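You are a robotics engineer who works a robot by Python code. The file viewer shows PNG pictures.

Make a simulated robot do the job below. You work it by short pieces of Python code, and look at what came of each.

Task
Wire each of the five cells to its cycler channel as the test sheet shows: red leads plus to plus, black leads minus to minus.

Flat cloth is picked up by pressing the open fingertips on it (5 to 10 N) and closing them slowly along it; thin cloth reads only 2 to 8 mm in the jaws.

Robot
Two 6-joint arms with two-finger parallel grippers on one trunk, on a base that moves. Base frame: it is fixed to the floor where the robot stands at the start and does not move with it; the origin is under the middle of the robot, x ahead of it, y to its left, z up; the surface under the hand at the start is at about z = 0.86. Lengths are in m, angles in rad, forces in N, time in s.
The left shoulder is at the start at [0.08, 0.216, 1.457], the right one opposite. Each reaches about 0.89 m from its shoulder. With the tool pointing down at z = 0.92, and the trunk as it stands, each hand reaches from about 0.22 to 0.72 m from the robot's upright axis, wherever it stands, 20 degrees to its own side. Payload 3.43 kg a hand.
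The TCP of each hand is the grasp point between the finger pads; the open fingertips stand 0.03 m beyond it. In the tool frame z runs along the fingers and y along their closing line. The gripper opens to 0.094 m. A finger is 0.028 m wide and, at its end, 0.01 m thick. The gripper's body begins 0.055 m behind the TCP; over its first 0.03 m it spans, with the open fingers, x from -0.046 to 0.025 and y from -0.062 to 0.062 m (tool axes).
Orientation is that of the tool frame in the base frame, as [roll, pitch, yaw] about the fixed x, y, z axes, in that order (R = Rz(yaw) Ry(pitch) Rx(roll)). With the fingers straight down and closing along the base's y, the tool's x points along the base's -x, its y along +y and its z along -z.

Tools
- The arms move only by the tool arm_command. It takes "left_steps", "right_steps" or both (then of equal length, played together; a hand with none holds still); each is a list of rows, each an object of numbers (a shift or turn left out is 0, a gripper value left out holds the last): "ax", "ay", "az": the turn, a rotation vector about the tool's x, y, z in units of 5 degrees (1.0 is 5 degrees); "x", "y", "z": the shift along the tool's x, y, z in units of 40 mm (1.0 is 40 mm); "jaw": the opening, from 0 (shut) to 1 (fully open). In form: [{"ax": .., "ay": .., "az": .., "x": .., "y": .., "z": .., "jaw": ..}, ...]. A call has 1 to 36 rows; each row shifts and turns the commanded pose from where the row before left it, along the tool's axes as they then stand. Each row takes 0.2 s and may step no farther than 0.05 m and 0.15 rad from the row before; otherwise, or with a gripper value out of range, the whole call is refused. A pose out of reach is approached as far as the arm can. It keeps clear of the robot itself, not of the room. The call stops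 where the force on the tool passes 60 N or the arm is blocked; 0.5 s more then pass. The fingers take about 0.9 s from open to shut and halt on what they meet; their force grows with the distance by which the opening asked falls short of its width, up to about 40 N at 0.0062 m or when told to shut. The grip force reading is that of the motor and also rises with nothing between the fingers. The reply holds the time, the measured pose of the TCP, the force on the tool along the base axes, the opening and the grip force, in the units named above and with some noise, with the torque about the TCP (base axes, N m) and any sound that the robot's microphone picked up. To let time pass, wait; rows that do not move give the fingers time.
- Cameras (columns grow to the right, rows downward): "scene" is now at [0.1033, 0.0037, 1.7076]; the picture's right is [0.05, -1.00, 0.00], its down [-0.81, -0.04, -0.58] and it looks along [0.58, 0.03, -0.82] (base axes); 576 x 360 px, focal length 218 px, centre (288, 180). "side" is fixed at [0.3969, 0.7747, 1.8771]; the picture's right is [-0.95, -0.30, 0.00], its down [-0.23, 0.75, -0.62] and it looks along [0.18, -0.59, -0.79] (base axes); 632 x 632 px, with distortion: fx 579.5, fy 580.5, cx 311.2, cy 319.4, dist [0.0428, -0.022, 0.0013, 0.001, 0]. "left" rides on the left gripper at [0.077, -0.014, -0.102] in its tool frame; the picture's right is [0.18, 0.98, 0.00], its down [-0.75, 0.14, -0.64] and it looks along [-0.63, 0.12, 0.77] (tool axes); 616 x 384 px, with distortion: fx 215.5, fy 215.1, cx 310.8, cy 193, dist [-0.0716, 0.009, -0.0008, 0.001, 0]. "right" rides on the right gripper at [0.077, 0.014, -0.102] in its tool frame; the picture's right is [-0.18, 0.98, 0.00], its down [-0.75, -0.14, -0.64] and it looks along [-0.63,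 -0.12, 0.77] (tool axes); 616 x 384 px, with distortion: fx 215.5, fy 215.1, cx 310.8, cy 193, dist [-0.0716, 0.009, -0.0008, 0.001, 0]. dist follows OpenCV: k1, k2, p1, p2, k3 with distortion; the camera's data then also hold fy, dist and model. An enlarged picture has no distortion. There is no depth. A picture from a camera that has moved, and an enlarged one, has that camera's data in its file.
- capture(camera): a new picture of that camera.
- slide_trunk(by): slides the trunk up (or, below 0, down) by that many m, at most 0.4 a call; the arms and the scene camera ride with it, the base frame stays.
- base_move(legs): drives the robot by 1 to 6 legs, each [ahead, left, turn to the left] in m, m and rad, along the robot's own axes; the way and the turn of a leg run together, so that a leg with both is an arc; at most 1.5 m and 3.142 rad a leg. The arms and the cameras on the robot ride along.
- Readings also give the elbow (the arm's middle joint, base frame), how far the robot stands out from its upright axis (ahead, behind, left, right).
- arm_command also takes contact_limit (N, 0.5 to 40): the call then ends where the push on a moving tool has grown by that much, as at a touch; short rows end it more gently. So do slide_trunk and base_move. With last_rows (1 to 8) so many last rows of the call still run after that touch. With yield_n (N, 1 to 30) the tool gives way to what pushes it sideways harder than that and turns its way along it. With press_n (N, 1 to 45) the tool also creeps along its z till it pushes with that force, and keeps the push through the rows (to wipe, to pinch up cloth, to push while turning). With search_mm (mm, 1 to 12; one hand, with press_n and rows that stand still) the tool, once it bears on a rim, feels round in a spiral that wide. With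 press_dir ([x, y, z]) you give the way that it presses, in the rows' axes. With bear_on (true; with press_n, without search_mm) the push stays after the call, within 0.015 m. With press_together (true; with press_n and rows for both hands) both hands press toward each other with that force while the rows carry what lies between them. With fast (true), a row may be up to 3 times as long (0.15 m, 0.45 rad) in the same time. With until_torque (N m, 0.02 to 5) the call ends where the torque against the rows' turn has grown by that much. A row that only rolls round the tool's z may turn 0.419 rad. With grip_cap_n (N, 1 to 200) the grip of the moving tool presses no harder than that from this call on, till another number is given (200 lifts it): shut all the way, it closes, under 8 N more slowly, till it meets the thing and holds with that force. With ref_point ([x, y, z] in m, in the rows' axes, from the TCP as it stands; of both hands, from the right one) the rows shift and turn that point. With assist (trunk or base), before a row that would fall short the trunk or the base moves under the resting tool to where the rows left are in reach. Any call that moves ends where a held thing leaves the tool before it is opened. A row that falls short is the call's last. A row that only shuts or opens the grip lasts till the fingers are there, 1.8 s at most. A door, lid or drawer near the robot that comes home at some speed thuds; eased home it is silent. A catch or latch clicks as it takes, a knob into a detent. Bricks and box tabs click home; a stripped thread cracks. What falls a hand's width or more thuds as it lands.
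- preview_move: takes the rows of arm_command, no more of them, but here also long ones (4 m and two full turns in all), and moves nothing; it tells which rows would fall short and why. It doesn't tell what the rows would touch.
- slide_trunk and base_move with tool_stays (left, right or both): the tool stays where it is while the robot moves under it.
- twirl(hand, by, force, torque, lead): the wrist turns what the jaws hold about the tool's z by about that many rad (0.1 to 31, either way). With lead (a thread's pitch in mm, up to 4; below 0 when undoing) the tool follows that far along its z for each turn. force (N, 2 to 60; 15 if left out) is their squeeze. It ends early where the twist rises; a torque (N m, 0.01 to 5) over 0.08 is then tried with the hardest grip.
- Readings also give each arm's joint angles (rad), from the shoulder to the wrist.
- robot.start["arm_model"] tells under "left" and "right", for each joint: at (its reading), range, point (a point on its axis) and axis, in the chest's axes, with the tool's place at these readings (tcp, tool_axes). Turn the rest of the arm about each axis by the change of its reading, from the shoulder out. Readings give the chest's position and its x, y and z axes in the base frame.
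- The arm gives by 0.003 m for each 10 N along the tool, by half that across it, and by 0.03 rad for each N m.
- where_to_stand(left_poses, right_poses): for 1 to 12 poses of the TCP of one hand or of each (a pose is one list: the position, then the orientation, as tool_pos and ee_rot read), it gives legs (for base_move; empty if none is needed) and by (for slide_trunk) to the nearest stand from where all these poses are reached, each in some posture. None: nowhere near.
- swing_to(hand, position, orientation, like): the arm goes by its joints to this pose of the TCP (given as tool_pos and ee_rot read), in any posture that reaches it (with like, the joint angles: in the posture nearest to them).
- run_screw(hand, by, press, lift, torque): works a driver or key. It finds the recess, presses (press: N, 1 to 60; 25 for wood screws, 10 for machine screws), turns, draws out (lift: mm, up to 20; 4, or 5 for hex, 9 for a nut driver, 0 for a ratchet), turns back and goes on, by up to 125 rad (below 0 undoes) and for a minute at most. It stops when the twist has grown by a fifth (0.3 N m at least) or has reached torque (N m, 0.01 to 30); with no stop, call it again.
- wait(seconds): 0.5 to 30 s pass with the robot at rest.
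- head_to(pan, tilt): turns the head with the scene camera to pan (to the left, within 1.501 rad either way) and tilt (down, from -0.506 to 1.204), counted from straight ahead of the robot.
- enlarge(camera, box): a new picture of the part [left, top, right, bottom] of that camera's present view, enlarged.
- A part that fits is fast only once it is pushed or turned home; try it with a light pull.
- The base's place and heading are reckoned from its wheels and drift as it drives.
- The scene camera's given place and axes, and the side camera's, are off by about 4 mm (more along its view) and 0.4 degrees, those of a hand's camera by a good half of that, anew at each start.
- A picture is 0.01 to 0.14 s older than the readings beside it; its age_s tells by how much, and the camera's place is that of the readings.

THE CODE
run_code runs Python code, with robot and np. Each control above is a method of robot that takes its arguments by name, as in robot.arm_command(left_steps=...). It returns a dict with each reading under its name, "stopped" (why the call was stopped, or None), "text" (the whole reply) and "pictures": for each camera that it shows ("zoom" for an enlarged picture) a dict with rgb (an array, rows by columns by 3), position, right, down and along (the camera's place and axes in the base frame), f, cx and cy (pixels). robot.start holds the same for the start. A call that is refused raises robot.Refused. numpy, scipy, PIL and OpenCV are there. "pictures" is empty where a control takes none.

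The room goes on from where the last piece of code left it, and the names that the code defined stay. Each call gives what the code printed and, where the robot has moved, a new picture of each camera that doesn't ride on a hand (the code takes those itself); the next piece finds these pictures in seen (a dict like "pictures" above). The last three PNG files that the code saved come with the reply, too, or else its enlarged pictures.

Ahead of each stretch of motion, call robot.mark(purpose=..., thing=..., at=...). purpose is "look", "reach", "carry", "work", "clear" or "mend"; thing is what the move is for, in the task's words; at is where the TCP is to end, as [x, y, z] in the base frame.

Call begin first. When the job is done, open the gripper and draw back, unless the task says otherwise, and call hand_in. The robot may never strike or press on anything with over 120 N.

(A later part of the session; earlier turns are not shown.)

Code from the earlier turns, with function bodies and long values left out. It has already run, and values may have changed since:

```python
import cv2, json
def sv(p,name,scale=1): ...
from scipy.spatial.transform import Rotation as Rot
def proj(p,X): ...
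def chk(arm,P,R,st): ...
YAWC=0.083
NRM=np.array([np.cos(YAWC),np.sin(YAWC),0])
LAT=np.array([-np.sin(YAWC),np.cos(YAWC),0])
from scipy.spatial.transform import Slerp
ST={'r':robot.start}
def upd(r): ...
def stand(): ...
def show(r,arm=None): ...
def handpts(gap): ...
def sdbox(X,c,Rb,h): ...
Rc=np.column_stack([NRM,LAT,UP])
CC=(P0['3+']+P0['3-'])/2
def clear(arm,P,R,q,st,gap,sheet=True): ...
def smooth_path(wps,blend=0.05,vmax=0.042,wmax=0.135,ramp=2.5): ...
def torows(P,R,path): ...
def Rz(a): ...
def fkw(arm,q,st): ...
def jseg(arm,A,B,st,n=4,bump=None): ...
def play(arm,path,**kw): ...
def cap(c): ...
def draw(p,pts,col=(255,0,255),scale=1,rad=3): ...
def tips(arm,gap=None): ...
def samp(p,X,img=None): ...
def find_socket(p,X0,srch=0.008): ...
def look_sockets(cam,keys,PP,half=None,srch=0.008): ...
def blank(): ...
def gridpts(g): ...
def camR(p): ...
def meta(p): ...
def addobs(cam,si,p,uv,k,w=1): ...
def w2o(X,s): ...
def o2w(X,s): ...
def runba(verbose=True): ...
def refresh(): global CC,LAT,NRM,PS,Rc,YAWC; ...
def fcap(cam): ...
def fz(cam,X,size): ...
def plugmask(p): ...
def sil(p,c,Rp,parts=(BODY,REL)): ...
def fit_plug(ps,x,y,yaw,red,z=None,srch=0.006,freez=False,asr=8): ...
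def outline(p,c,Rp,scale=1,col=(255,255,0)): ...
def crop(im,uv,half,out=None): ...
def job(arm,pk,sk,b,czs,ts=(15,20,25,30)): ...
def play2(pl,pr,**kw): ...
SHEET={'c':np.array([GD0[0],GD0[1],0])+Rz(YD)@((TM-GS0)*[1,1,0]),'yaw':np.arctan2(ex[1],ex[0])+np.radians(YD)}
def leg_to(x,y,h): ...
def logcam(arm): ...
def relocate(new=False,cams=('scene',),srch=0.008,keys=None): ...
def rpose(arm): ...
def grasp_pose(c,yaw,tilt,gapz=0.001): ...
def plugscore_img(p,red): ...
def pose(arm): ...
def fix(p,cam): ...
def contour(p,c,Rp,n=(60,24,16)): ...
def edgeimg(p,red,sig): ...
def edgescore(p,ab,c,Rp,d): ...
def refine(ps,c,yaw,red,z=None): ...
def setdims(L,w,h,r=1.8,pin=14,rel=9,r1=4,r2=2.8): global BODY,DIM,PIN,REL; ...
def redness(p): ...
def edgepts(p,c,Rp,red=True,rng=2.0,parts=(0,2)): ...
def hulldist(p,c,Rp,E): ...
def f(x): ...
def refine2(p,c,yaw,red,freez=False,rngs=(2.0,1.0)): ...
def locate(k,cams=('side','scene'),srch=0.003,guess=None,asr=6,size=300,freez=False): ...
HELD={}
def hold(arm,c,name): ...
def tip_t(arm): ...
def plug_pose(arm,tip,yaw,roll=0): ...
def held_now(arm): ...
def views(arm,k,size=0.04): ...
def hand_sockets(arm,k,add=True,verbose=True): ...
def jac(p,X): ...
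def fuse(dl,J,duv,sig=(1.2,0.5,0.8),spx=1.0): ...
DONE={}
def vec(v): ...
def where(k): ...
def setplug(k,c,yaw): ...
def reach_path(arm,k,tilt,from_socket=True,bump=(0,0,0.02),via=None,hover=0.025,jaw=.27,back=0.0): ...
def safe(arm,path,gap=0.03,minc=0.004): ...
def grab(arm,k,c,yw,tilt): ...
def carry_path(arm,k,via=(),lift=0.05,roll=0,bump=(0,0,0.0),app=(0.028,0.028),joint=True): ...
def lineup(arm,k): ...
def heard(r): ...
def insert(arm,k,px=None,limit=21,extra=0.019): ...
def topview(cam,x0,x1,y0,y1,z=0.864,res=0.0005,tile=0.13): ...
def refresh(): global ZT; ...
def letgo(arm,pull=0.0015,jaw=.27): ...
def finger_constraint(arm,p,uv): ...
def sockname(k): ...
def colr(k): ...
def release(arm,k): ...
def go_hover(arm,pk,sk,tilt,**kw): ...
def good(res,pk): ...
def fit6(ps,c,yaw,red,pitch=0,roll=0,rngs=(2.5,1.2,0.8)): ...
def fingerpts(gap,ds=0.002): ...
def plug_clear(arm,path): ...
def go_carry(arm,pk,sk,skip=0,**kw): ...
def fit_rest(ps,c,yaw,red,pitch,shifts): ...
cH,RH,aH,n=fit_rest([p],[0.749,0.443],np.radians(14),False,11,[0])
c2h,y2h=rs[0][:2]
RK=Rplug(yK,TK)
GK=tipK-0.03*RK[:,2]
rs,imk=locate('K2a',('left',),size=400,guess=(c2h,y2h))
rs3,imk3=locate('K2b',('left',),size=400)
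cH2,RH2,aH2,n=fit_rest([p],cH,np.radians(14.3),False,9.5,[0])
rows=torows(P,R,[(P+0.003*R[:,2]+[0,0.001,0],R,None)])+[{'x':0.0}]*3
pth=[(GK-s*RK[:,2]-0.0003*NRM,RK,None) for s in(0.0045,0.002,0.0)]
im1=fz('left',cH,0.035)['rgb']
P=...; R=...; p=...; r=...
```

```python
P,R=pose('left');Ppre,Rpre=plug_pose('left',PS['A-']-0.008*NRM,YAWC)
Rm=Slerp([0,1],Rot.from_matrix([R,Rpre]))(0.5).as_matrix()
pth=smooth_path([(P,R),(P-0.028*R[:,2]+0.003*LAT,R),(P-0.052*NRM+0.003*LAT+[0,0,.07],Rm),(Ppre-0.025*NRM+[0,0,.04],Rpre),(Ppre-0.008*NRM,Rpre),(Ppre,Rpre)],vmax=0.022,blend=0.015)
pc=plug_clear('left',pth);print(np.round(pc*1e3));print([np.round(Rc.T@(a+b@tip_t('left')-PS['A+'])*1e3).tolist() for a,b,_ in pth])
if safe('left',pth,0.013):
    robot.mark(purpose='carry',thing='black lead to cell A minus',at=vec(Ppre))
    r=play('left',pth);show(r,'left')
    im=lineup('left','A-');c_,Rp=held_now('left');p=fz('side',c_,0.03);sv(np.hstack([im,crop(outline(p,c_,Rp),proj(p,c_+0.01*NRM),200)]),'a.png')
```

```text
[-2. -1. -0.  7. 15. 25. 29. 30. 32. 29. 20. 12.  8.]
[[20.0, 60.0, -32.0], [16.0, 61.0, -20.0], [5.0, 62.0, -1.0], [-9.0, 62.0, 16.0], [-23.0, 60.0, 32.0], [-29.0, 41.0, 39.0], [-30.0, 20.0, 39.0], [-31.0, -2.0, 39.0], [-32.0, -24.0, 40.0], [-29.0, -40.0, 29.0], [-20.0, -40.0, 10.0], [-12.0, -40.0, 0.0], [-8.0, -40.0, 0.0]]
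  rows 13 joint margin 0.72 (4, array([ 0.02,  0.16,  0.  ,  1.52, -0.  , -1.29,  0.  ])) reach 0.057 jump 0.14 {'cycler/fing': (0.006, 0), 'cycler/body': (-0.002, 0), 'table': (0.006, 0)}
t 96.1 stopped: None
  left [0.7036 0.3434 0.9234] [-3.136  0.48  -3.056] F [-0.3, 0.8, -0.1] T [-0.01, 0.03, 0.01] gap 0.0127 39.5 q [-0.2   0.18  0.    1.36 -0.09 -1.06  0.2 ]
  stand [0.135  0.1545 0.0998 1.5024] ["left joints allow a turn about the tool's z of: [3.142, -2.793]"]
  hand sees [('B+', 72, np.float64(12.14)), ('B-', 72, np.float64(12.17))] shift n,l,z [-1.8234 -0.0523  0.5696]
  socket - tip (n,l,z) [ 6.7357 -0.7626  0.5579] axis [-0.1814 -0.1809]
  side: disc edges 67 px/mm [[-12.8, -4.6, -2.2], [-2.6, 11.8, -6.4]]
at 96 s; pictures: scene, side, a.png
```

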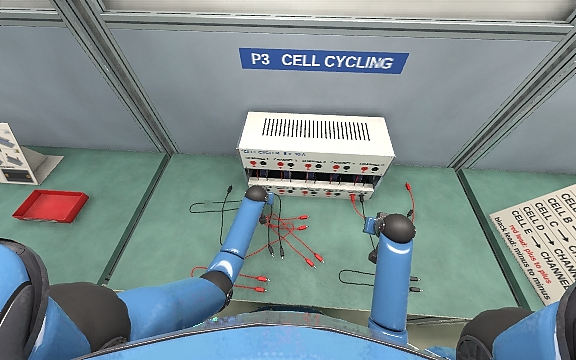

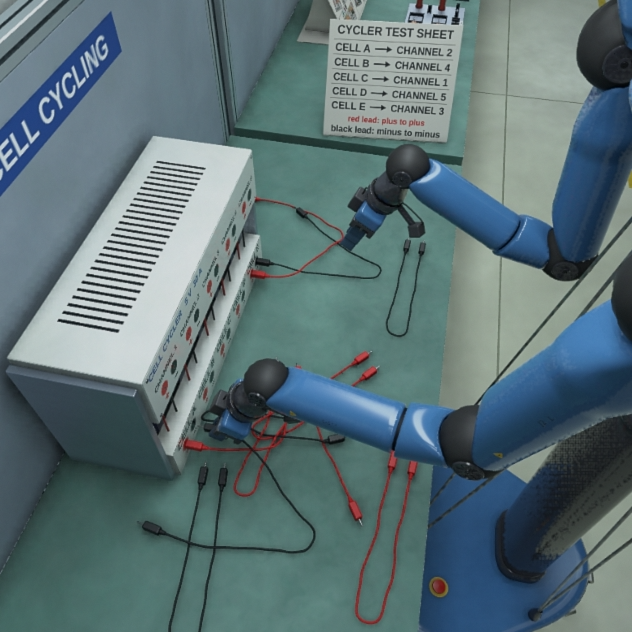

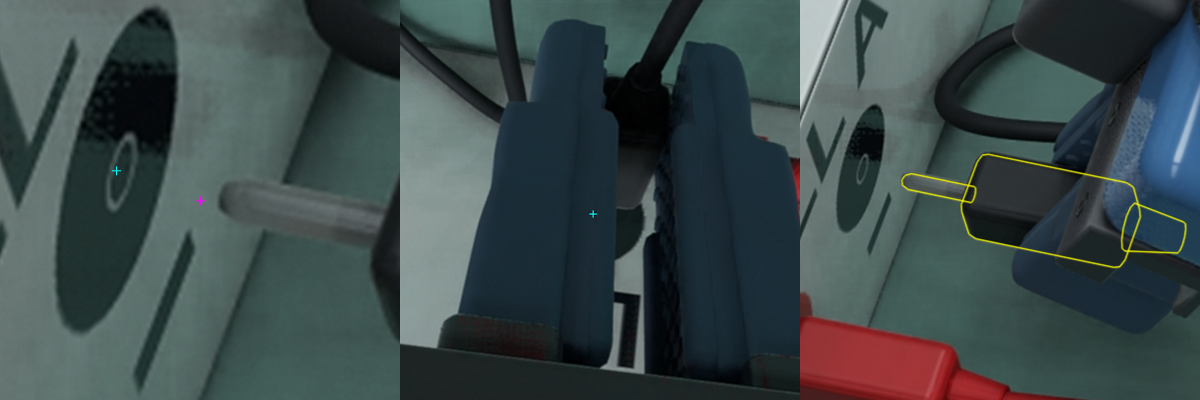

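```python
ok=insert('left','A-',px=(18,-1))
if ok: DONE['A-']='K1b'
sv(np.hstack([topview('side',0.40,0.80,0.05,0.62,res=0.0007),topview('scene',0.40,0.80,0.05,0.62,res=0.0007,tile=0.2)]),'a.png')
```

```text
insert A- aim [ 8.0314 -0.4928  0.4282] moved [22.6312 -0.9086 -0.1443] depth 14.6 F [-7.4834 -0.6702  3.8   ] ['heard: snap'] stopped in row 14 (l of 14
at 99 s; pictures: scene, side, a.png
```

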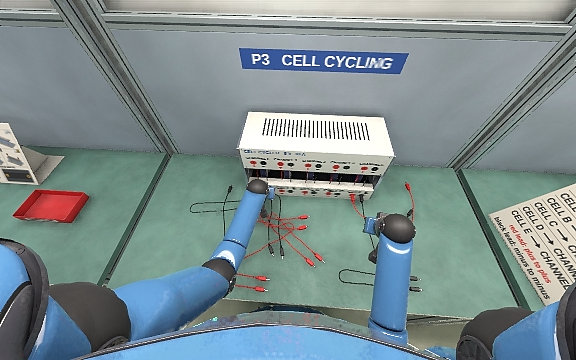

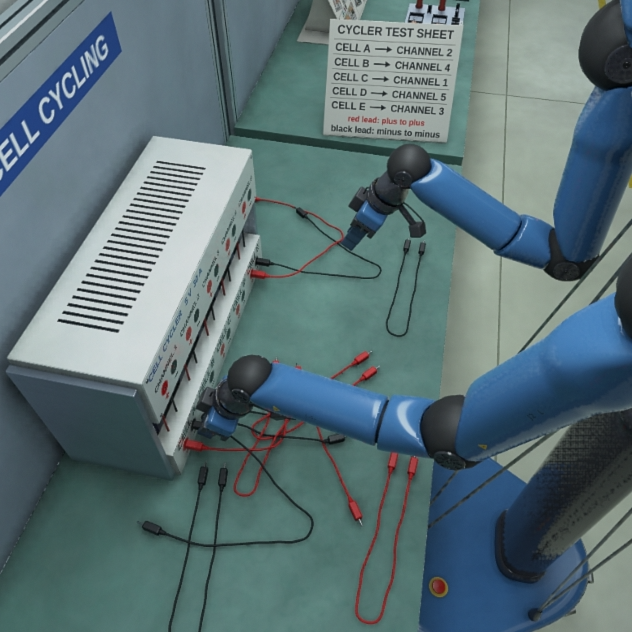

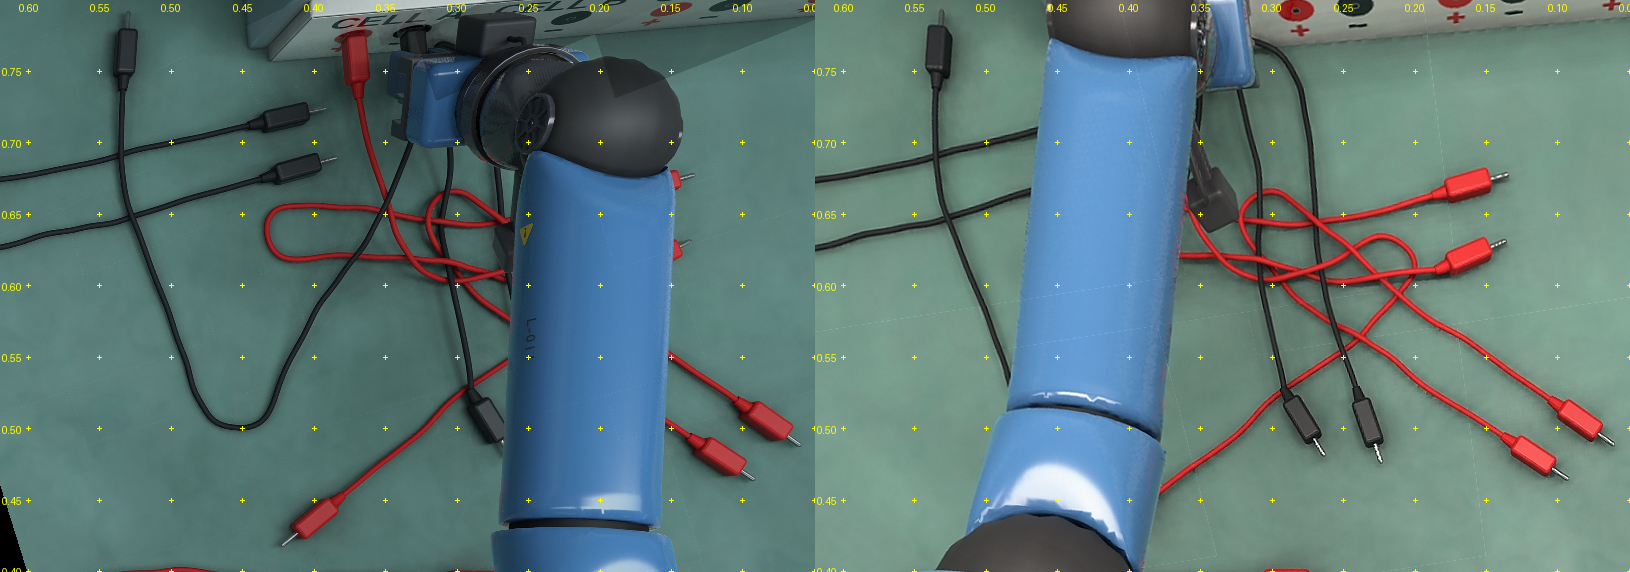

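```python
def handpts(gap):
    pts=[]
    for sy in(1,-1):
        for x in(-.014,0,.014):
            for z,th in((.03,.010),(.01,.012),(0,.015),(-.02,.016),(-.055,.02)):
                pts+= [(x,sy*gap/2,z,0,0),(x,sy*(gap/2+th),z,0,0)]
    for x in(-.025,0,.025):
        for y in np.linspace(-.062,.062,17):
            for z in(-.055,-.07,-.085,-.1,-.115): pts.append((x,y,z,0,1))
    for y in np.linspace(-.028,.028,7):
        for z in(-.06,-.075,-.09,-.105,-.125): pts.append((-.046,y,z,0,1))
    pts+=[(.082,.014,-.108,.022,2),(.082,-.014,-.108,.022,2),(.055,0,-.13,.012,2),(0,0,-.14,.045,1),(0,0,-.205,.046,3)]
    return np.array(pts)
def obstacles(sheet=True):
    c0=np.array([CC[0],CC[1],1.017])
    ob={'cycler':(c0+0.11*NRM,Rc,np.array([.11,.278,.157])),'walls':(c0+0.116*NRM,Rc,np.array([.105,.290,.150]))}
    for k in DONE: ob['plug'+k]=(PS[k]-0.0205*NRM,Rc,np.array([.0205,.007,.007]))
    if sheet:
        Rs=Rot.from_euler('z',SHEET['yaw']).as_matrix();c=SHEET['c']
        ob['sheet']=(c+Rs@[-.0755,0,0]+[0,0,.996],Rs@Rot.from_euler('y',np.radians(30)).as_matrix(),np.array([.002,.18,.151]))
        ob['foot']=(c+Rs@[-.053,0,0]+[0,0,.862],Rs,np.array([.097,.18,.003]))
    return ob
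def dense(seq,n=3):
    out=[]
    for i in range(1,len(seq)):
        sl=Slerp([0,1],Rot.from_matrix([seq[i-1][1],seq[i][1]]))
        for t in np.arange(1,n+1)/n: out.append((seq[i-1][0]*(1-t)+seq[i][0]*t,sl(t).as_matrix(),seq[i][2],i-1))
    return out
AUD={}
def audit(arm,path,st=None,gap=0.03,sheet=True,verbose=False,q0=None,start=None,ignore=()):
    st=st or stand();worst={};mm=9;rr=9;qp=q0;jump=0;im=0;qm=0
    seq=dense([(*start,None)]+list(path)) if start is not None else [(*p,i) for i,p in enumerate(path)]
    for P,R,j,i in seq:
        s=chk(arm,P,R,st)
        if s is None: print('  row',i,'out of reach',P);mm=-9;continue
        q,m,r=s
        if m<mm: mm=m;im=i;qm=q
        rr=min(rr,r)
        if qp is not None: jump=max(jump,np.abs(q-qp).max())
        qp=q
        for k,v in clear(arm,P,R,q,st,gap if j is None else j*0.094,sheet).items():
            if k.split('/')[0] in ignore: continue
            if v<worst.get(k,(9,))[0]: worst[k]=(round(float(v),3),i)
    AUD.clear();AUD.update(worst)
    print('  rows',len(path),'joint margin %.2f'%mm,(im,np.round(qm,2)) if mm<0.1 else '','reach %.3f'%rr,'jump %.2f'%jump,{k:v for k,v in worst.items() if v[0]<0.025})
    return mm,jump
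def plug_clear(arm,path):
    h=HELD[arm];y=np.array([0,1,0.]);z=np.cross(h['a'],y)
    pts=np.array([h['c']+h['a']*a+y*b+z*c for a in(-.0155,0,.0155) for b in(-.0065,.0065) for c in(-.0065,.0065)]+[h['c']+h['a']*a for a in(.0295,.022,-.025)])
    obs=list(obstacles(False).values());out=np.full(len(path),9.)
    for P,R,j,i in dense([(*pose(arm),None)]+list(path),4): out[i]=min(out[i],min(sdbox(pts@R.T+P,*o).min() for o in obs))
    return out
def safe(arm,path,gap=0.03,minc=0.003,ignore=()):
    P,R=pose(arm);m,j=audit(arm,path,gap=gap,q0=np.array(ST['r'][arm+'_joint angles']),start=(P,R),ignore=ignore)
    ok=m>0.015 and j<0.3
    for k,(v,i) in AUD.items():
        if v<minc and i>0 and k!='table': print('  TOO NEAR',k,v,i);ok=False
    if AUD['table'][0]<0.0005 and AUD['table'][1]>0: ok=False
    pv=robot.preview_move(**{arm+'_steps':torows(P,R,path if len(path)<=36 else path[1::2][:35]+path[-1:])})['text']
    if 'short' in pv: print('  PREVIEW:',pv);ok=False
    return ok
rs,_=locate('K2a',('side',),guess=(c2h,y2h));c,yw=rs[0][0]+[-0.001,0.002,0],rs[0][1];setplug('K2a',c,yw)
for dy in(0,8):
    for tl in(25,30,34):
        G,RG=grasp_pose(c,yw+np.radians(dy),np.radians(tl));print(dy,tl,end=' ');audit('left',[(G,RG,.27),(G-.025*RG[:,2],RG,.27),(G+[0,0,.025],RG,.27)])
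blank()
```

```text
K2a side [0.7172 0.4221 0.8665] -78.0 fill 0.90 edges 50 res 0.25
0 25   rows 3 joint margin 0.50  reach 0.008 jump 0.19 {'cycler/fing': (0.015, 0), 'cycler/body': (0.014, 0), 'walls/body': (0.007, 0), 'plugA+/fing': (0.024, 2), 'table': (0.001, 0)}
0 30   rows 3 joint margin 0.33  reach 0.002 jump 0.26 {'cycler/fing': (0.016, 0), 'cycler/body': (0.017, 0), 'walls/body': (0.015, 0), 'table': (0.001, 0)}
0 34   row 0 out of reach [0.7124 0.4419 0.8937]
  rows 3 joint margin -9.00 (0, np.int64(0)) reach 0.007 jump 0.08 {'cycler/fing': (0.017, 2), 'cycler/body': (0.022, 2), 'walls/body': (0.021, 2), 'table': (0.022, 1)}
8 25   rows 3 joint margin 0.65  reach 0.019 jump 0.16 {'cycler/fing': (0.017, 0), 'cycler/body': (0.015, 2), 'walls/body': (0.015, 0), 'plugA+/fing': (0.022, 2), 'table': (0.001, 0)}
8 30   rows 3 joint margin 0.60  reach 0.015 jump 0.17 {'cycler/fing': (0.017, 0), 'cycler/body': (0.02, 0), 'walls/body': (0.023, 2), 'plugA+/fing': (0.023, 2), 'table': (0.001, 0)}
8 34   rows 3 joint margin 0.52  reach 0.010 jump 0.18 {'cycler/fing': (0.018, 2), 'plugA+/fing': (0.023, 2), 'table': (0.001, 0)}
at 99 s; pictures: a.png
```

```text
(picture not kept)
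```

```python
def go_hover(arm,pk,sk,tilt,dyaw=0,**kw):
    c,yw=where(pk);setplug(pk,c,yw+np.radians(dyaw))
    try: pth,G=reach_path(arm,pk,tilt,**kw)
    finally: setplug(pk,c,yw)
    if not safe(arm,pth): return None
    robot.mark(purpose='reach',thing=colr(pk)+' lead for '+sockname(sk),at=vec(G))
    r=play(arm,pth)
    if r['stopped']: show(r,arm);return None
    rs,im=locate(pk,(arm,),size=400,srch=0.006)
    return rs[0],im
def carry_path(arm,k,via=(),lift=0.05,roll=0,bump=(0,0,0.0),app=(0.028,0.028),joint=True,first=None,vmax=0.036):
    P,R=pose(arm);Ppre,Rpre=plug_pose(arm,PS[k]-0.008*NRM,YAWC,roll);st=stand()
    w=[(P,R),(P+([0,0,lift] if first is None else first),R)]+list(via);B=(Ppre-app[0]*NRM+[0,0,app[1]],Rpre)
    if joint: w+=jseg(arm,w[-1],B,st,6,bump)
    return smooth_path(w+[B,(Ppre-0.008*NRM,Rpre),(Ppre,Rpre)],vmax=vmax,blend=0.03),Ppre
def go_carry(arm,pk,sk,skip=0,near=0.012,**kw):
    pth,Ppre=carry_path(arm,sk,**kw);pc=plug_clear(arm,pth);print('  plug clearance (mm)',np.round(pc*1e3).astype(int))
    if pc[skip:-4].min()<near or pc[skip:].min()<0.005: print('  too near');return None
    if not safe(arm,pth,0.013): return None
    robot.mark(purpose='carry',thing=colr(pk)+' lead to '+sockname(sk),at=vec(Ppre))
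    r=play(arm,pth);show(r,arm)
    if r['stopped']: return None
    return lineup(arm,sk)
release('left','A-');P,R=pose('left')
h=go_hover('left','K2a','B-',25,dyaw=7,bump=(-0.018,0.0,0.008))
ims=[]
if h:
    res,im=h;ims.append(im)
    if good(res,'K2a') and grab('left','K2a',res[0],res[1]+np.radians(7),25):
        im2=go_carry('left','K2a','B-',first=np.array([-0.03,0.012,0.075]),bump=(-0.015,0,0.012),app=(0.028,0.045),skip=2)
        if im2 is not None: ims.append(im2)
    sv(np.hstack(ims),'a.png')
else: blank()
```

```text
light pull: F(n,l,z) [4.6596 0.5082 0.6   ] moved [0.1266 0.3133 0.7289] []
  rows 14 joint margin 0.57  reach 0.036 jump 0.06 {'cycler/fing': (0.016, 0), 'cycler/body': (0.015, 13), 'walls/body': (0.012, 10), 'plugA+/fing': (0.007, 7), 'plugA-/fing': (0.005, 0)}
  K2a left [0.7156 0.4236 0.8665] -78.5 fill 0.84 edges 33 res 0.14
  grab: None gap 0.013 39.9 F [-0.5, 0.3, 0.6] err [ 2.032  -0.9301 -1.4385]
held {'c': array([-0.0003,  0.    ,  0.0292]), 'a': array([-0.9061,  0.    ,  0.4231]), 'tilt': np.float64(0.43682940723382335), 'name': 'K2a'}
  plug clearance (mm) [21 10 13 30 34 31 31 30 29 29 34 42 39 36 25 14  8]
  rows 17 joint margin 0.42  reach 0.020 jump 0.08 {'cycler/fing': (0.021, 0), 'cycler/body': (0.014, 0), 'walls/body': (0.013, 0), 'table': (0.002, 0)}
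t 110.4 stopped: None
  left [0.7227 0.2376 0.926 ] [ 3.139  0.444 -3.056] F [-0.2, 0.9, -0.4] T [-0.02, 0.0, 0.01] gap 0.013 40.1 q [-0.42  0.33  0.    1.17 -0.19 -1.09  0.46]
  stand [0.1366 0.1543 0.0998 1.5019] ["left joints allow a turn about the tool's z of: [3.316, -2.443]"]
  hand sees [('A-', 45, np.float64(12.29)), ('C+', 72, np.float64(12.21)), ('C-', 72, np.float64(12.18))] shift n,l,z [-2.5355 -0.7039  1.7179]
  socket - tip (n,l,z) [ 7.2558 -2.0642  1.5813] axis [0.0643 0.4272]
  side: disc edges 72 px/mm [[-12.1, -4.1, -1.7], [-2.3, 10.5, -6.8]]
at 111 s; pictures: scene, side, a.png
```

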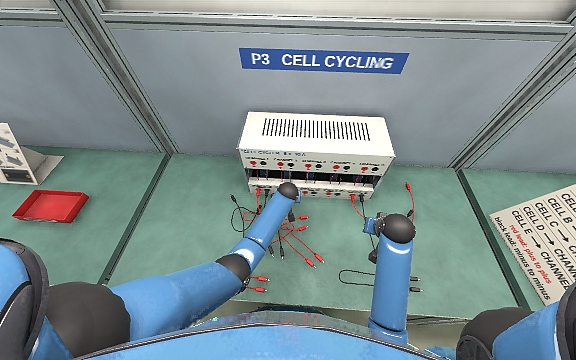

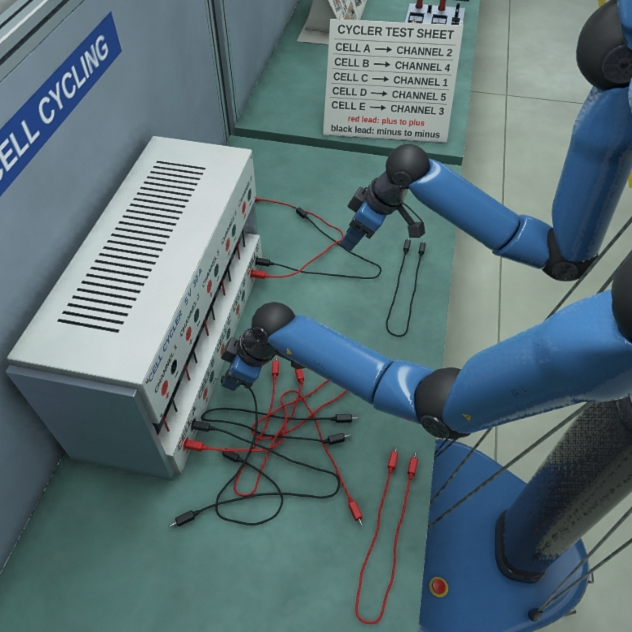

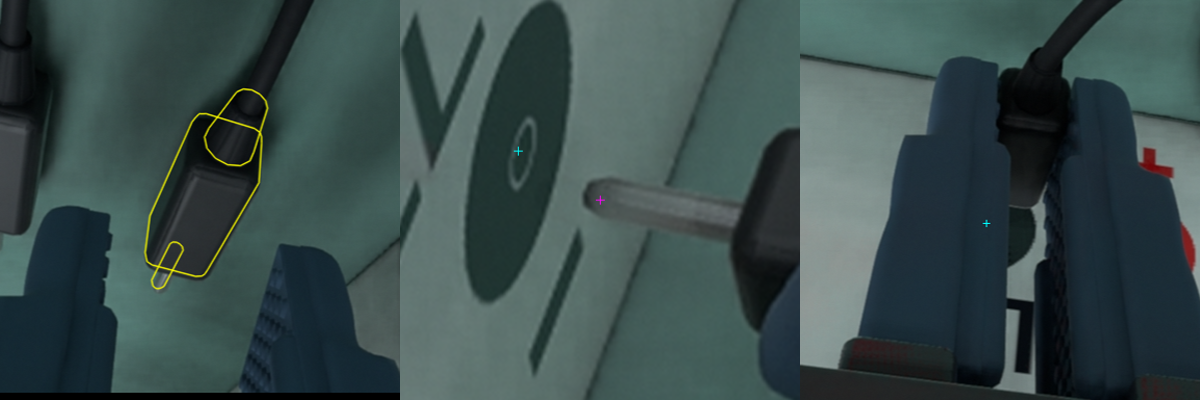

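```python
ok=insert('left','B-',px=(-17,-4))
if ok: DONE['B-']='K2a'
sv(topview('side',0.42,0.80,0.10,0.60,res=0.0004),'a.png')
```

```text
insert B- aim [ 5.9182 -2.0925  1.4235] moved [20.4646 -2.5491  0.55  ] depth 14.5 F [-4.9061  1.3192  0.4   ] ['heard: snap'] stopped in row 14 (l of 14
at 114 s; pictures: scene, side, a.png
```

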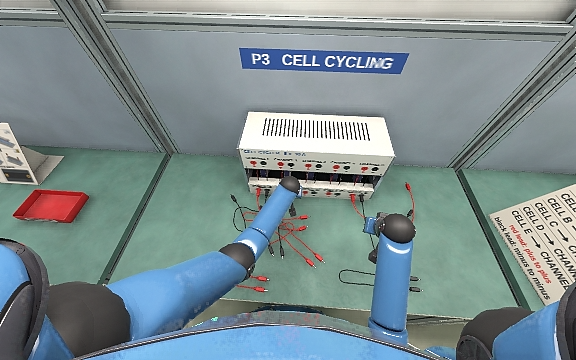

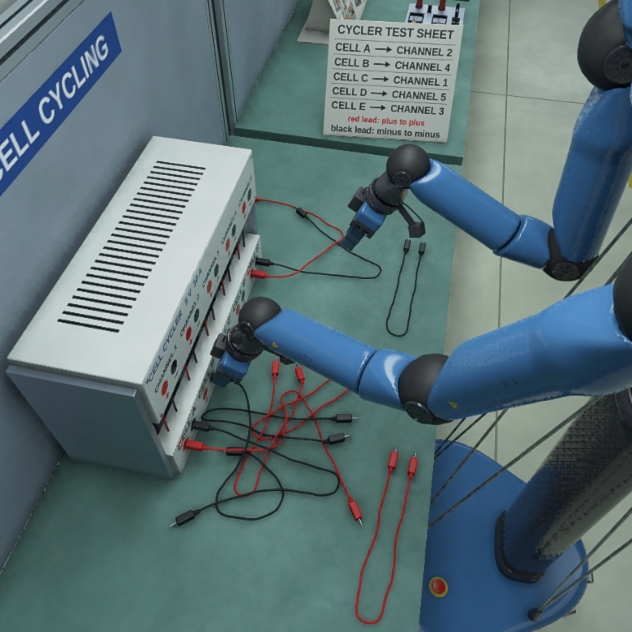

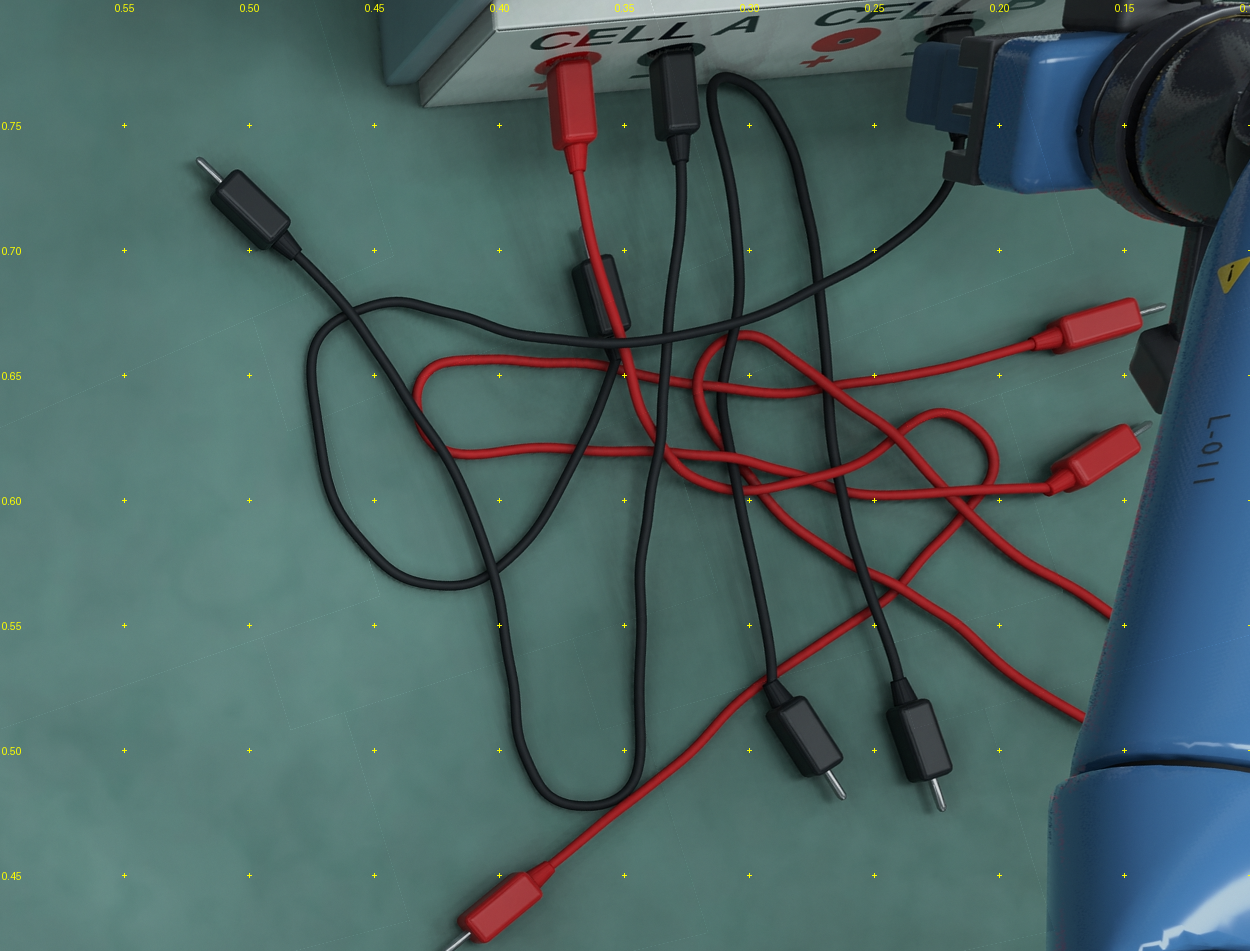

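```python
def refind(pk,guess=None,cams=('scene','side'),srch=0.012,asr=15):
    if guess is not None: setplug(pk,np.array([guess[0],guess[1],0.8665]),np.radians(guess[2]))
    rs,im=locate(pk,cams,srch=srch,asr=asr,size=300);b=max(rs,key=lambda x:x[2]*x[3])
    if b[2]>0.65 and b[3]>=22: setplug(pk,b[0],b[1]);return True,im
    print('  not found',pk);return False,im
ok,im0=refind('R2a')
ims=[cv2.resize(im0,(800,400))]
if ok:
    release('left','B-')
    h=go_hover('left','R2a','B+',24,bump=(-0.01,0.0,0.02))
    if h:
        res,im=h;ims=[im]
        if good(res,'R2a') and grab('left','R2a',res[0],res[1],24):
            im2=go_carry('left','R2a','B+',first=np.array([0.012,0.008,0.06]),bump=(0.0,0.0,0.055),app=(0.028,0.04))
            if im2 is not None: ims.append(im2)
sv(np.hstack(ims),'a.png')
```

```text
R2a scene [0.5047 0.085  0.8665] -125.1 fill 0.89 edges 59 res 0.18
  R2a side [0.4965 0.0754 0.8665] -82.4 fill -0.78 edges 0 res 9.00
  light pull: F(n,l,z) [ 1.7024 -0.044  -1.8   ] moved [ 0.6581 -0.3618  0.1329] []
  rows 21 joint margin 0.38  reach 0.064 jump 0.05 {'cycler/fing': (0.009, 0), 'cycler/body': (0.018, 0), 'walls/fing': (0.02, 0), 'plugB-/fing': (0.004, 1)}
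  R2a left [0.5037 0.0836 0.8665] -125.7 fill 0.90 edges 49 res 0.17
  grab: None gap 0.0127 39.9 F [0.1, 0.0, 1.1] err [-0.7279  0.1848 -0.3702]
held {'c': array([-0.001 ,  0.    ,  0.0305]), 'a': array([-0.912 ,  0.    ,  0.4101]), 'tilt': np.float64(0.42259639947554095), 'name': 'R2a'}
  plug clearance (mm) [249 243 232 223 212 202 190 179 168 157 145 131 115 101  87  74  61  51  44  36  26  15   8]
  rows 23 joint margin 0.30  reach 0.085 jump 0.04 {'plugB-/fing': (0.016, 22), 'table': (0.003, 0)}
t 127.0 stopped: None
  left [0.7191 0.2762 0.9281] [ 3.138  0.424 -3.054] F [0.0, 0.3, -0.7] T [0.04, -0.01, 0.01] gap 0.0126 39.7 q [-0.34  0.29  0.    1.23 -0.15 -1.13  0.36]
  stand [0.1349 0.1537 0.0998 1.5016] ["left joints allow a turn about the tool's z of: [3.316, -2.618]"]
  hand sees [('A+', 47, np.float64(12.15)), ('A-', 44, np.float64(12.28)), ('B-', 52, np.float64(12.23)), ('C+', 72, np.float64(12.21)), ('C-', 72, np.float64(12.2))] shift n,l,z [-2.3638 -1.7448  1.2471]
  socket - tip (n,l,z) [ 5.8016 -3.0019  0.0622] axis [ 0.2235 -0.011 ]
  side: disc edges 72 px/mm [[-12.3, -4.2, -1.9], [-2.4, 10.9, -6.7]]
at 127 s; pictures: scene, side, a.png
```

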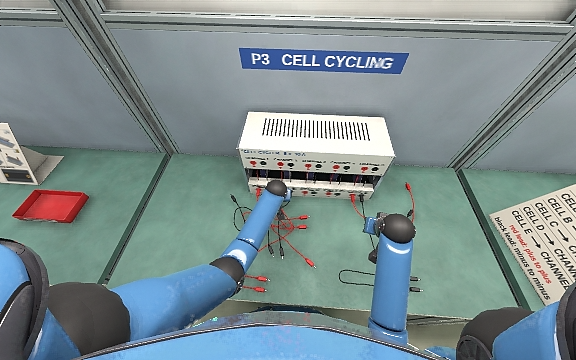

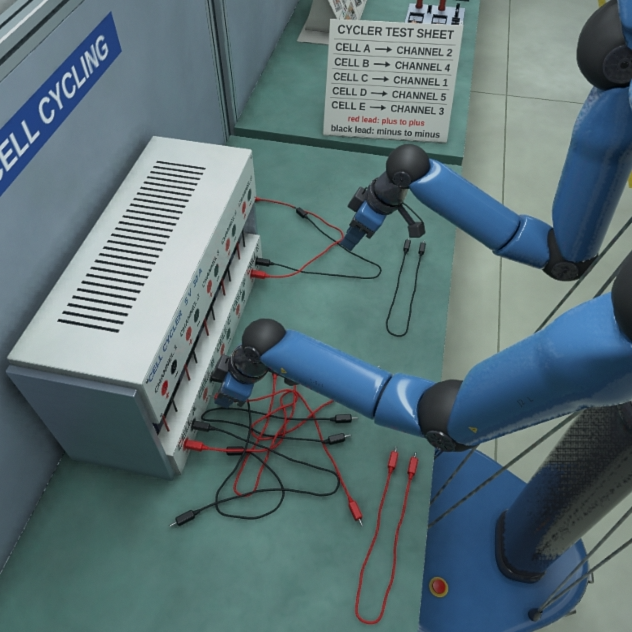

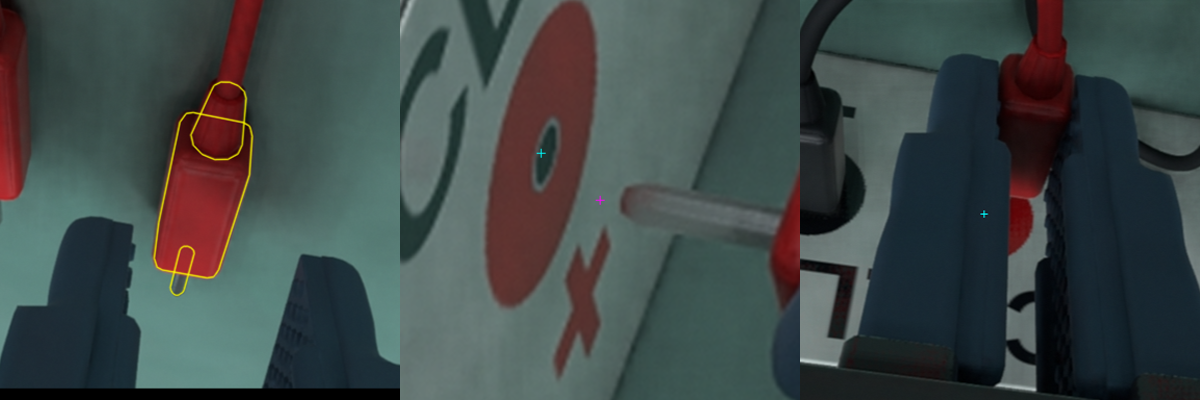

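```python
ok=insert('left','B+',px=(20,1))
if ok: DONE['B+']='R2a'
sv(topview('scene',0.42,0.80,0.03,0.56,res=0.0005,tile=0.19),'a.png')
sv(fcap('left'),'b.png',1.5)
```

```text
insert B+ aim [ 7.3176 -2.8053  0.018 ] moved [22.9693 -1.7893 -0.7433] depth 15.7 F [-5.1712  1.7431  0.8   ] ['heard: snap'] stopped in row 14 (l of 14
at 130 s; pictures: scene, side, a.png, b.png
```

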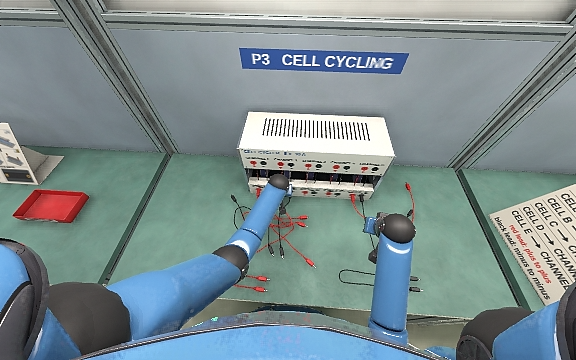

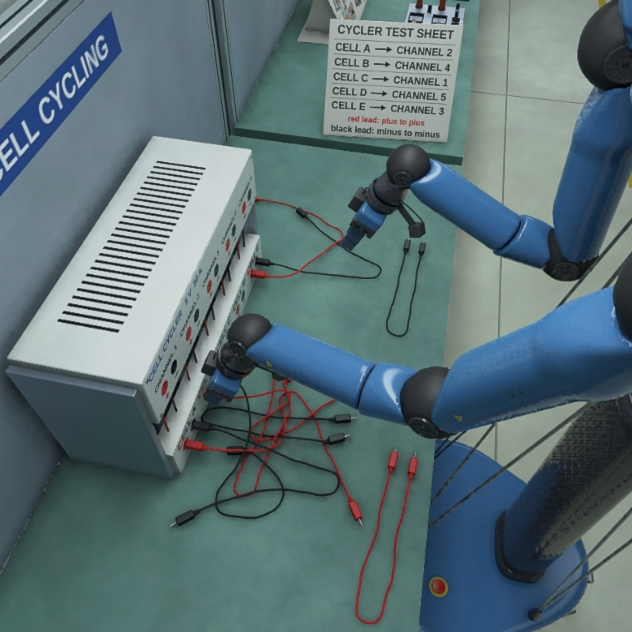

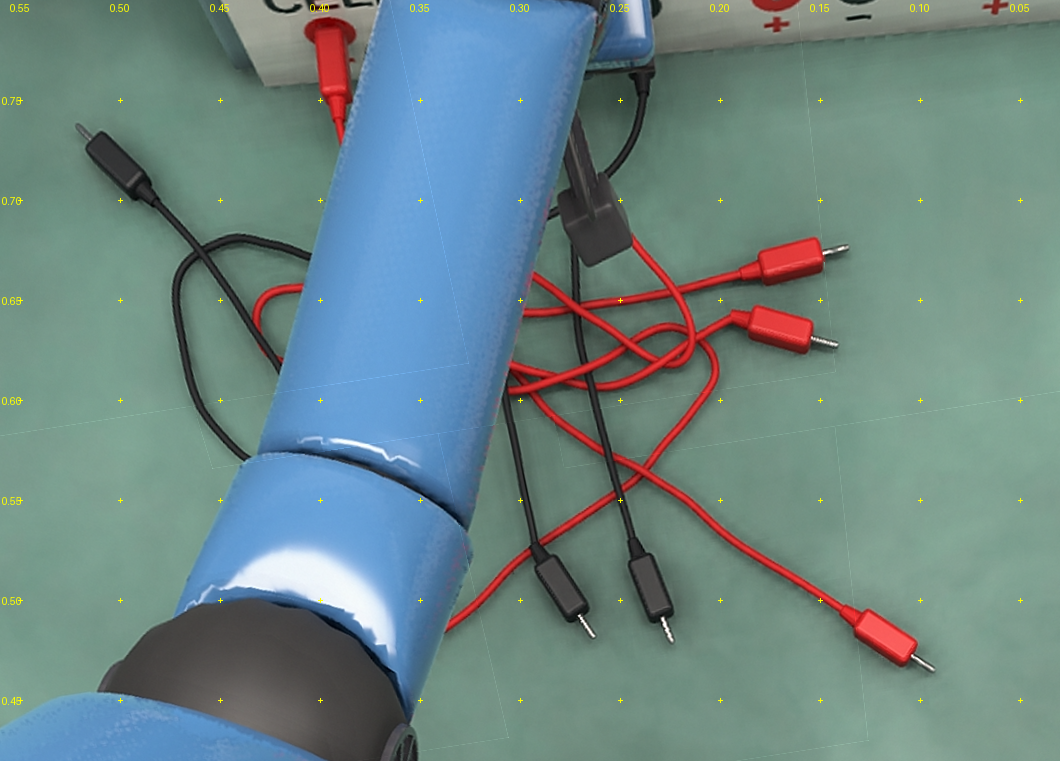

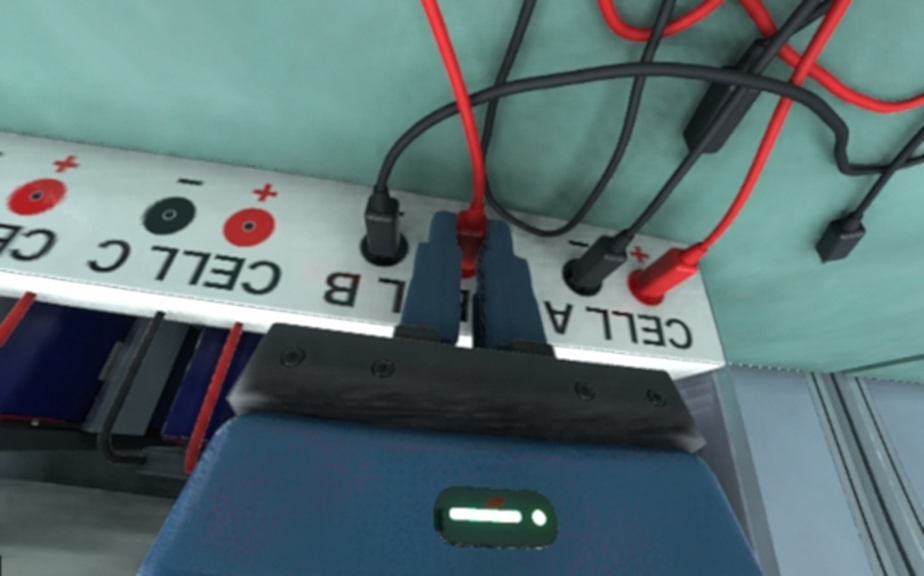

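```python
sv(topview('side',0.55,0.74,0.19,0.47,res=0.00022,tile=0.095),'a.png')
ok,i1=refind('R1a',(0.669,0.166,-77),cams=('scene',));ok,i2=refind('R1b',(0.635,0.170,-105),cams=('scene',))
ok,i3=refind('K3b',(0.505,0.235,-165),cams=('scene','side'));ok,i4=refind('K3a',(0.505,0.278,-148),cams=('scene','side'))
sv(np.hstack([i1,i2,i3[:,:300],i4[:,:300]]),'b.png')
pK=fz('left',np.array([0.68,0.365,0.875]),0.05);sv(pK,'c.png',1.5)
```

```text
R1a scene [0.6682 0.1646 0.8665] -75.7 fill 0.90 edges 58 res 0.21
  R1b scene [0.6344 0.1697 0.8665] -105.3 fill 0.90 edges 54 res 0.26
  K3b scene [0.5053 0.2343 0.8665] -158.4 fill 0.93 edges 44 res 0.25
  K3b side [0.5054 0.2352 0.8665] -158.3 fill 0.97 edges 44 res 0.13
  K3a scene [0.5048 0.2788 0.8665] -146.6 fill 0.90 edges 50 res 0.24
  K3a side [0.5048 0.28   0.8665] -147.7 fill 0.96 edges 44 res 0.20
at 130 s; pictures: a.png, b.png, c.png
```

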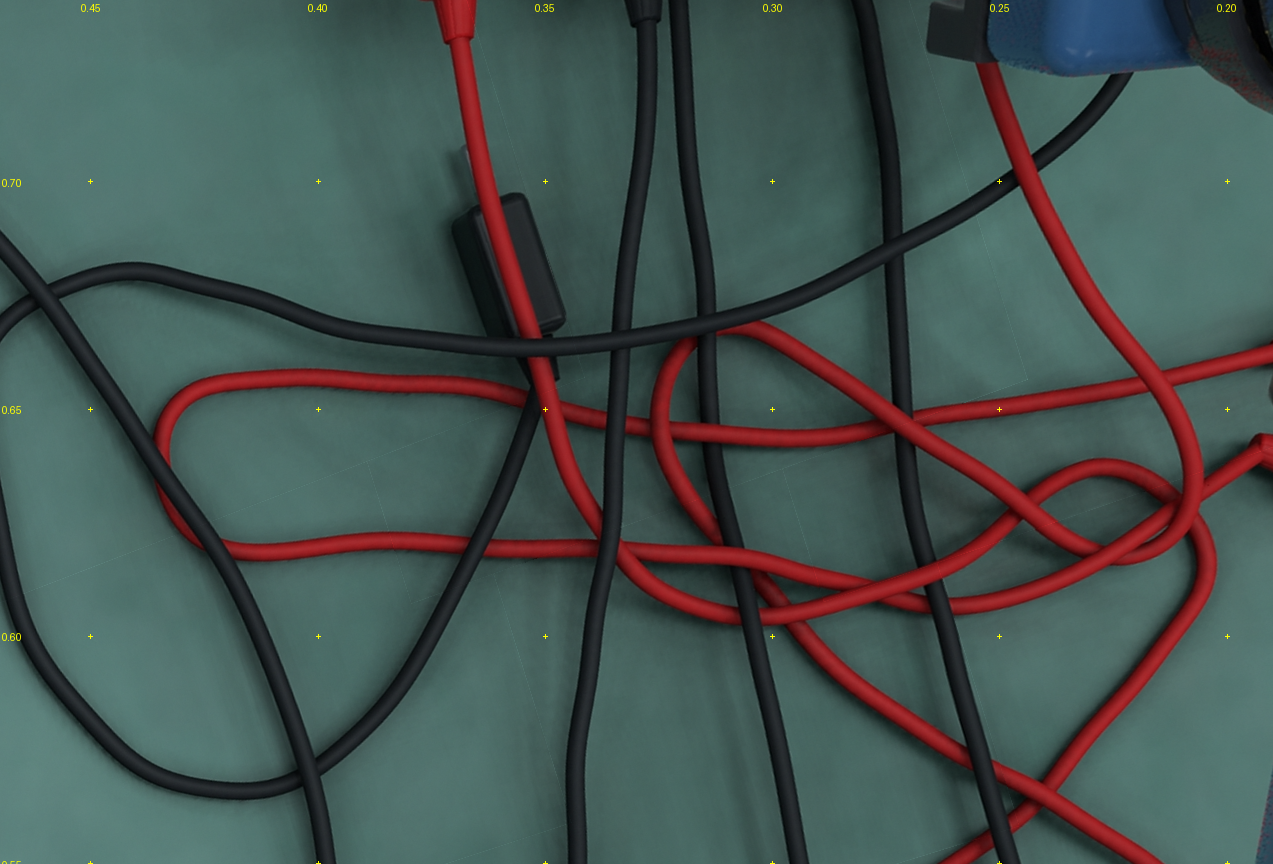

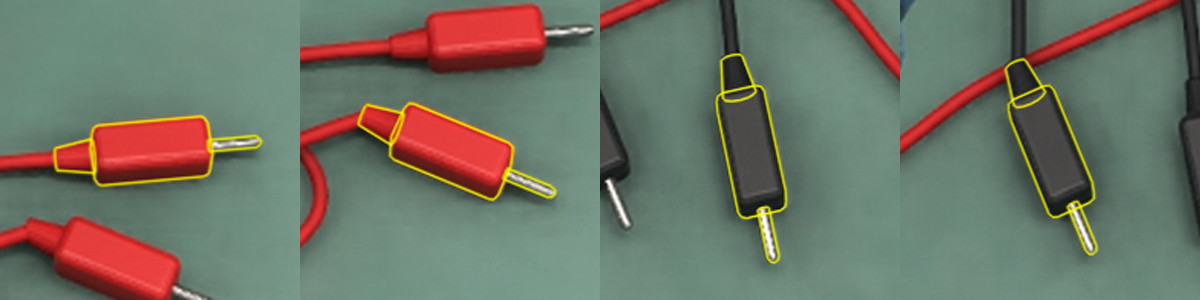

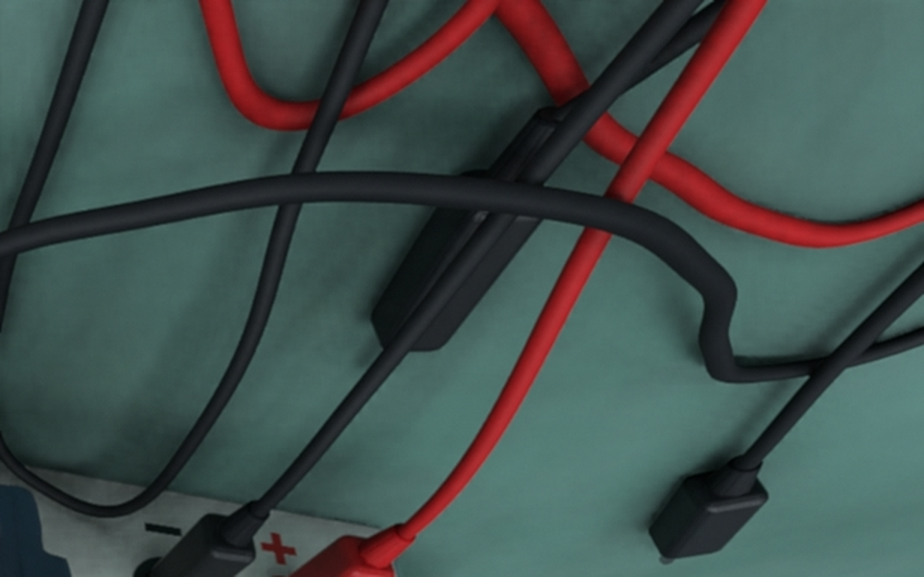

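```python
def grab(arm,k,c,yw,tilt,side=0.0,limit=None,jaw=None):
    cc=np.array(c)+side*np.array([-np.sin(yw),np.cos(yw),0]);G,RG=grasp_pose(cc,yw,np.radians(tilt),gapz=0.0014);P,R=pose(arm)
    robot.mark(purpose='reach',thing=colr(k)+' lead',at=vec(G))
    if limit is None:
        pth=[(G+(P-G)*[a,a,b],RG,jaw) for a,b in((0.3,0.72),(0,0.38),(0,0.12),(0,0))]
        r=upd(robot.arm_command(**{arm+'_steps':torows(P,R,pth)+[{'jaw':0}]}))
    else:
        pth=[(G+(P-G)*[a,a,b],RG,jaw) for a,b in((0.3,0.82),(0,0.62),(0,0.42),(0,0.22),(0,0.08),(0,0))]
        r=play(arm,pth,contact_limit=limit)
        if r['stopped']: show(r,arm);print((pose(arm)[0]-G)*1e3);return False
        r=upd(robot.arm_command(**{arm+'_steps':[{'jaw':0}]}))
    P,R=pose(arm);print('  grab:',r['stopped'],'gap',r[arm+'_finger_gap'],r[arm+'_gripper_force'],'F',r[arm+'_force'],'err',(P-G)*1e3)
    hold(arm,c,k);return 0.0115<r[arm+'_finger_gap']<0.0145
release('left','B+')
h=go_hover('left','R1a','C+',21,bump=(-0.012,0.0,0.012),jaw=.27)
ims=[]
if h:
    res,im=h;ims=[im];rsb,imb=locate('R1b',('left',),size=400);ims.append(imb)
    cb,yb=rsb[0][:2]
    for sd in(0,0.0008,0.0015):
        G,RG=grasp_pose(res[0]+sd*np.array([-np.sin(res[1]),np.cos(res[1]),0]),res[1],np.radians(21),0.0014);X=fingerpts(0.019)@RG.T+G
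        print(sd,sdbox(X,cb,Rz(np.degrees(yb)),np.array([.0155,.0065,.0065])).min()*1e3,sdbox(X,res[0],Rz(np.degrees(res[1])),np.array([.0155,.0065,.0065])).min()*1e3)
    sv(np.hstack(ims),'a.png');sv(fcap('left'),'b.png',1.5)
```

```text
light pull: F(n,l,z) [ 0.983   2.1245 -0.6   ] moved [-1.0068  0.7003  0.7997] []
  rows 15 joint margin 0.63  reach 0.073 jump 0.04 {'cycler/fing': (0.006, 0), 'cycler/body': (0.013, 0), 'walls/fing': (0.017, 0), 'walls/body': (0.024, 0), 'plugB-/fing': (0.01, 1), 'plugB+/fing': (0.006, 1)}
  R1a left [0.6677 0.1655 0.8665] -75.6 fill 0.92 edges 44 res 0.15
  R1b left [0.633  0.1706 0.8665] -106.5 fill 0.90 edges 28 res 0.42
0 1.7618445293250729 2.9999999999999445
0.0008 2.4488116146499173 2.1999999999999704
0.0015 3.0499078143092224 1.4999999999999276
at 136 s; pictures: scene, side, a.png, b.png
```

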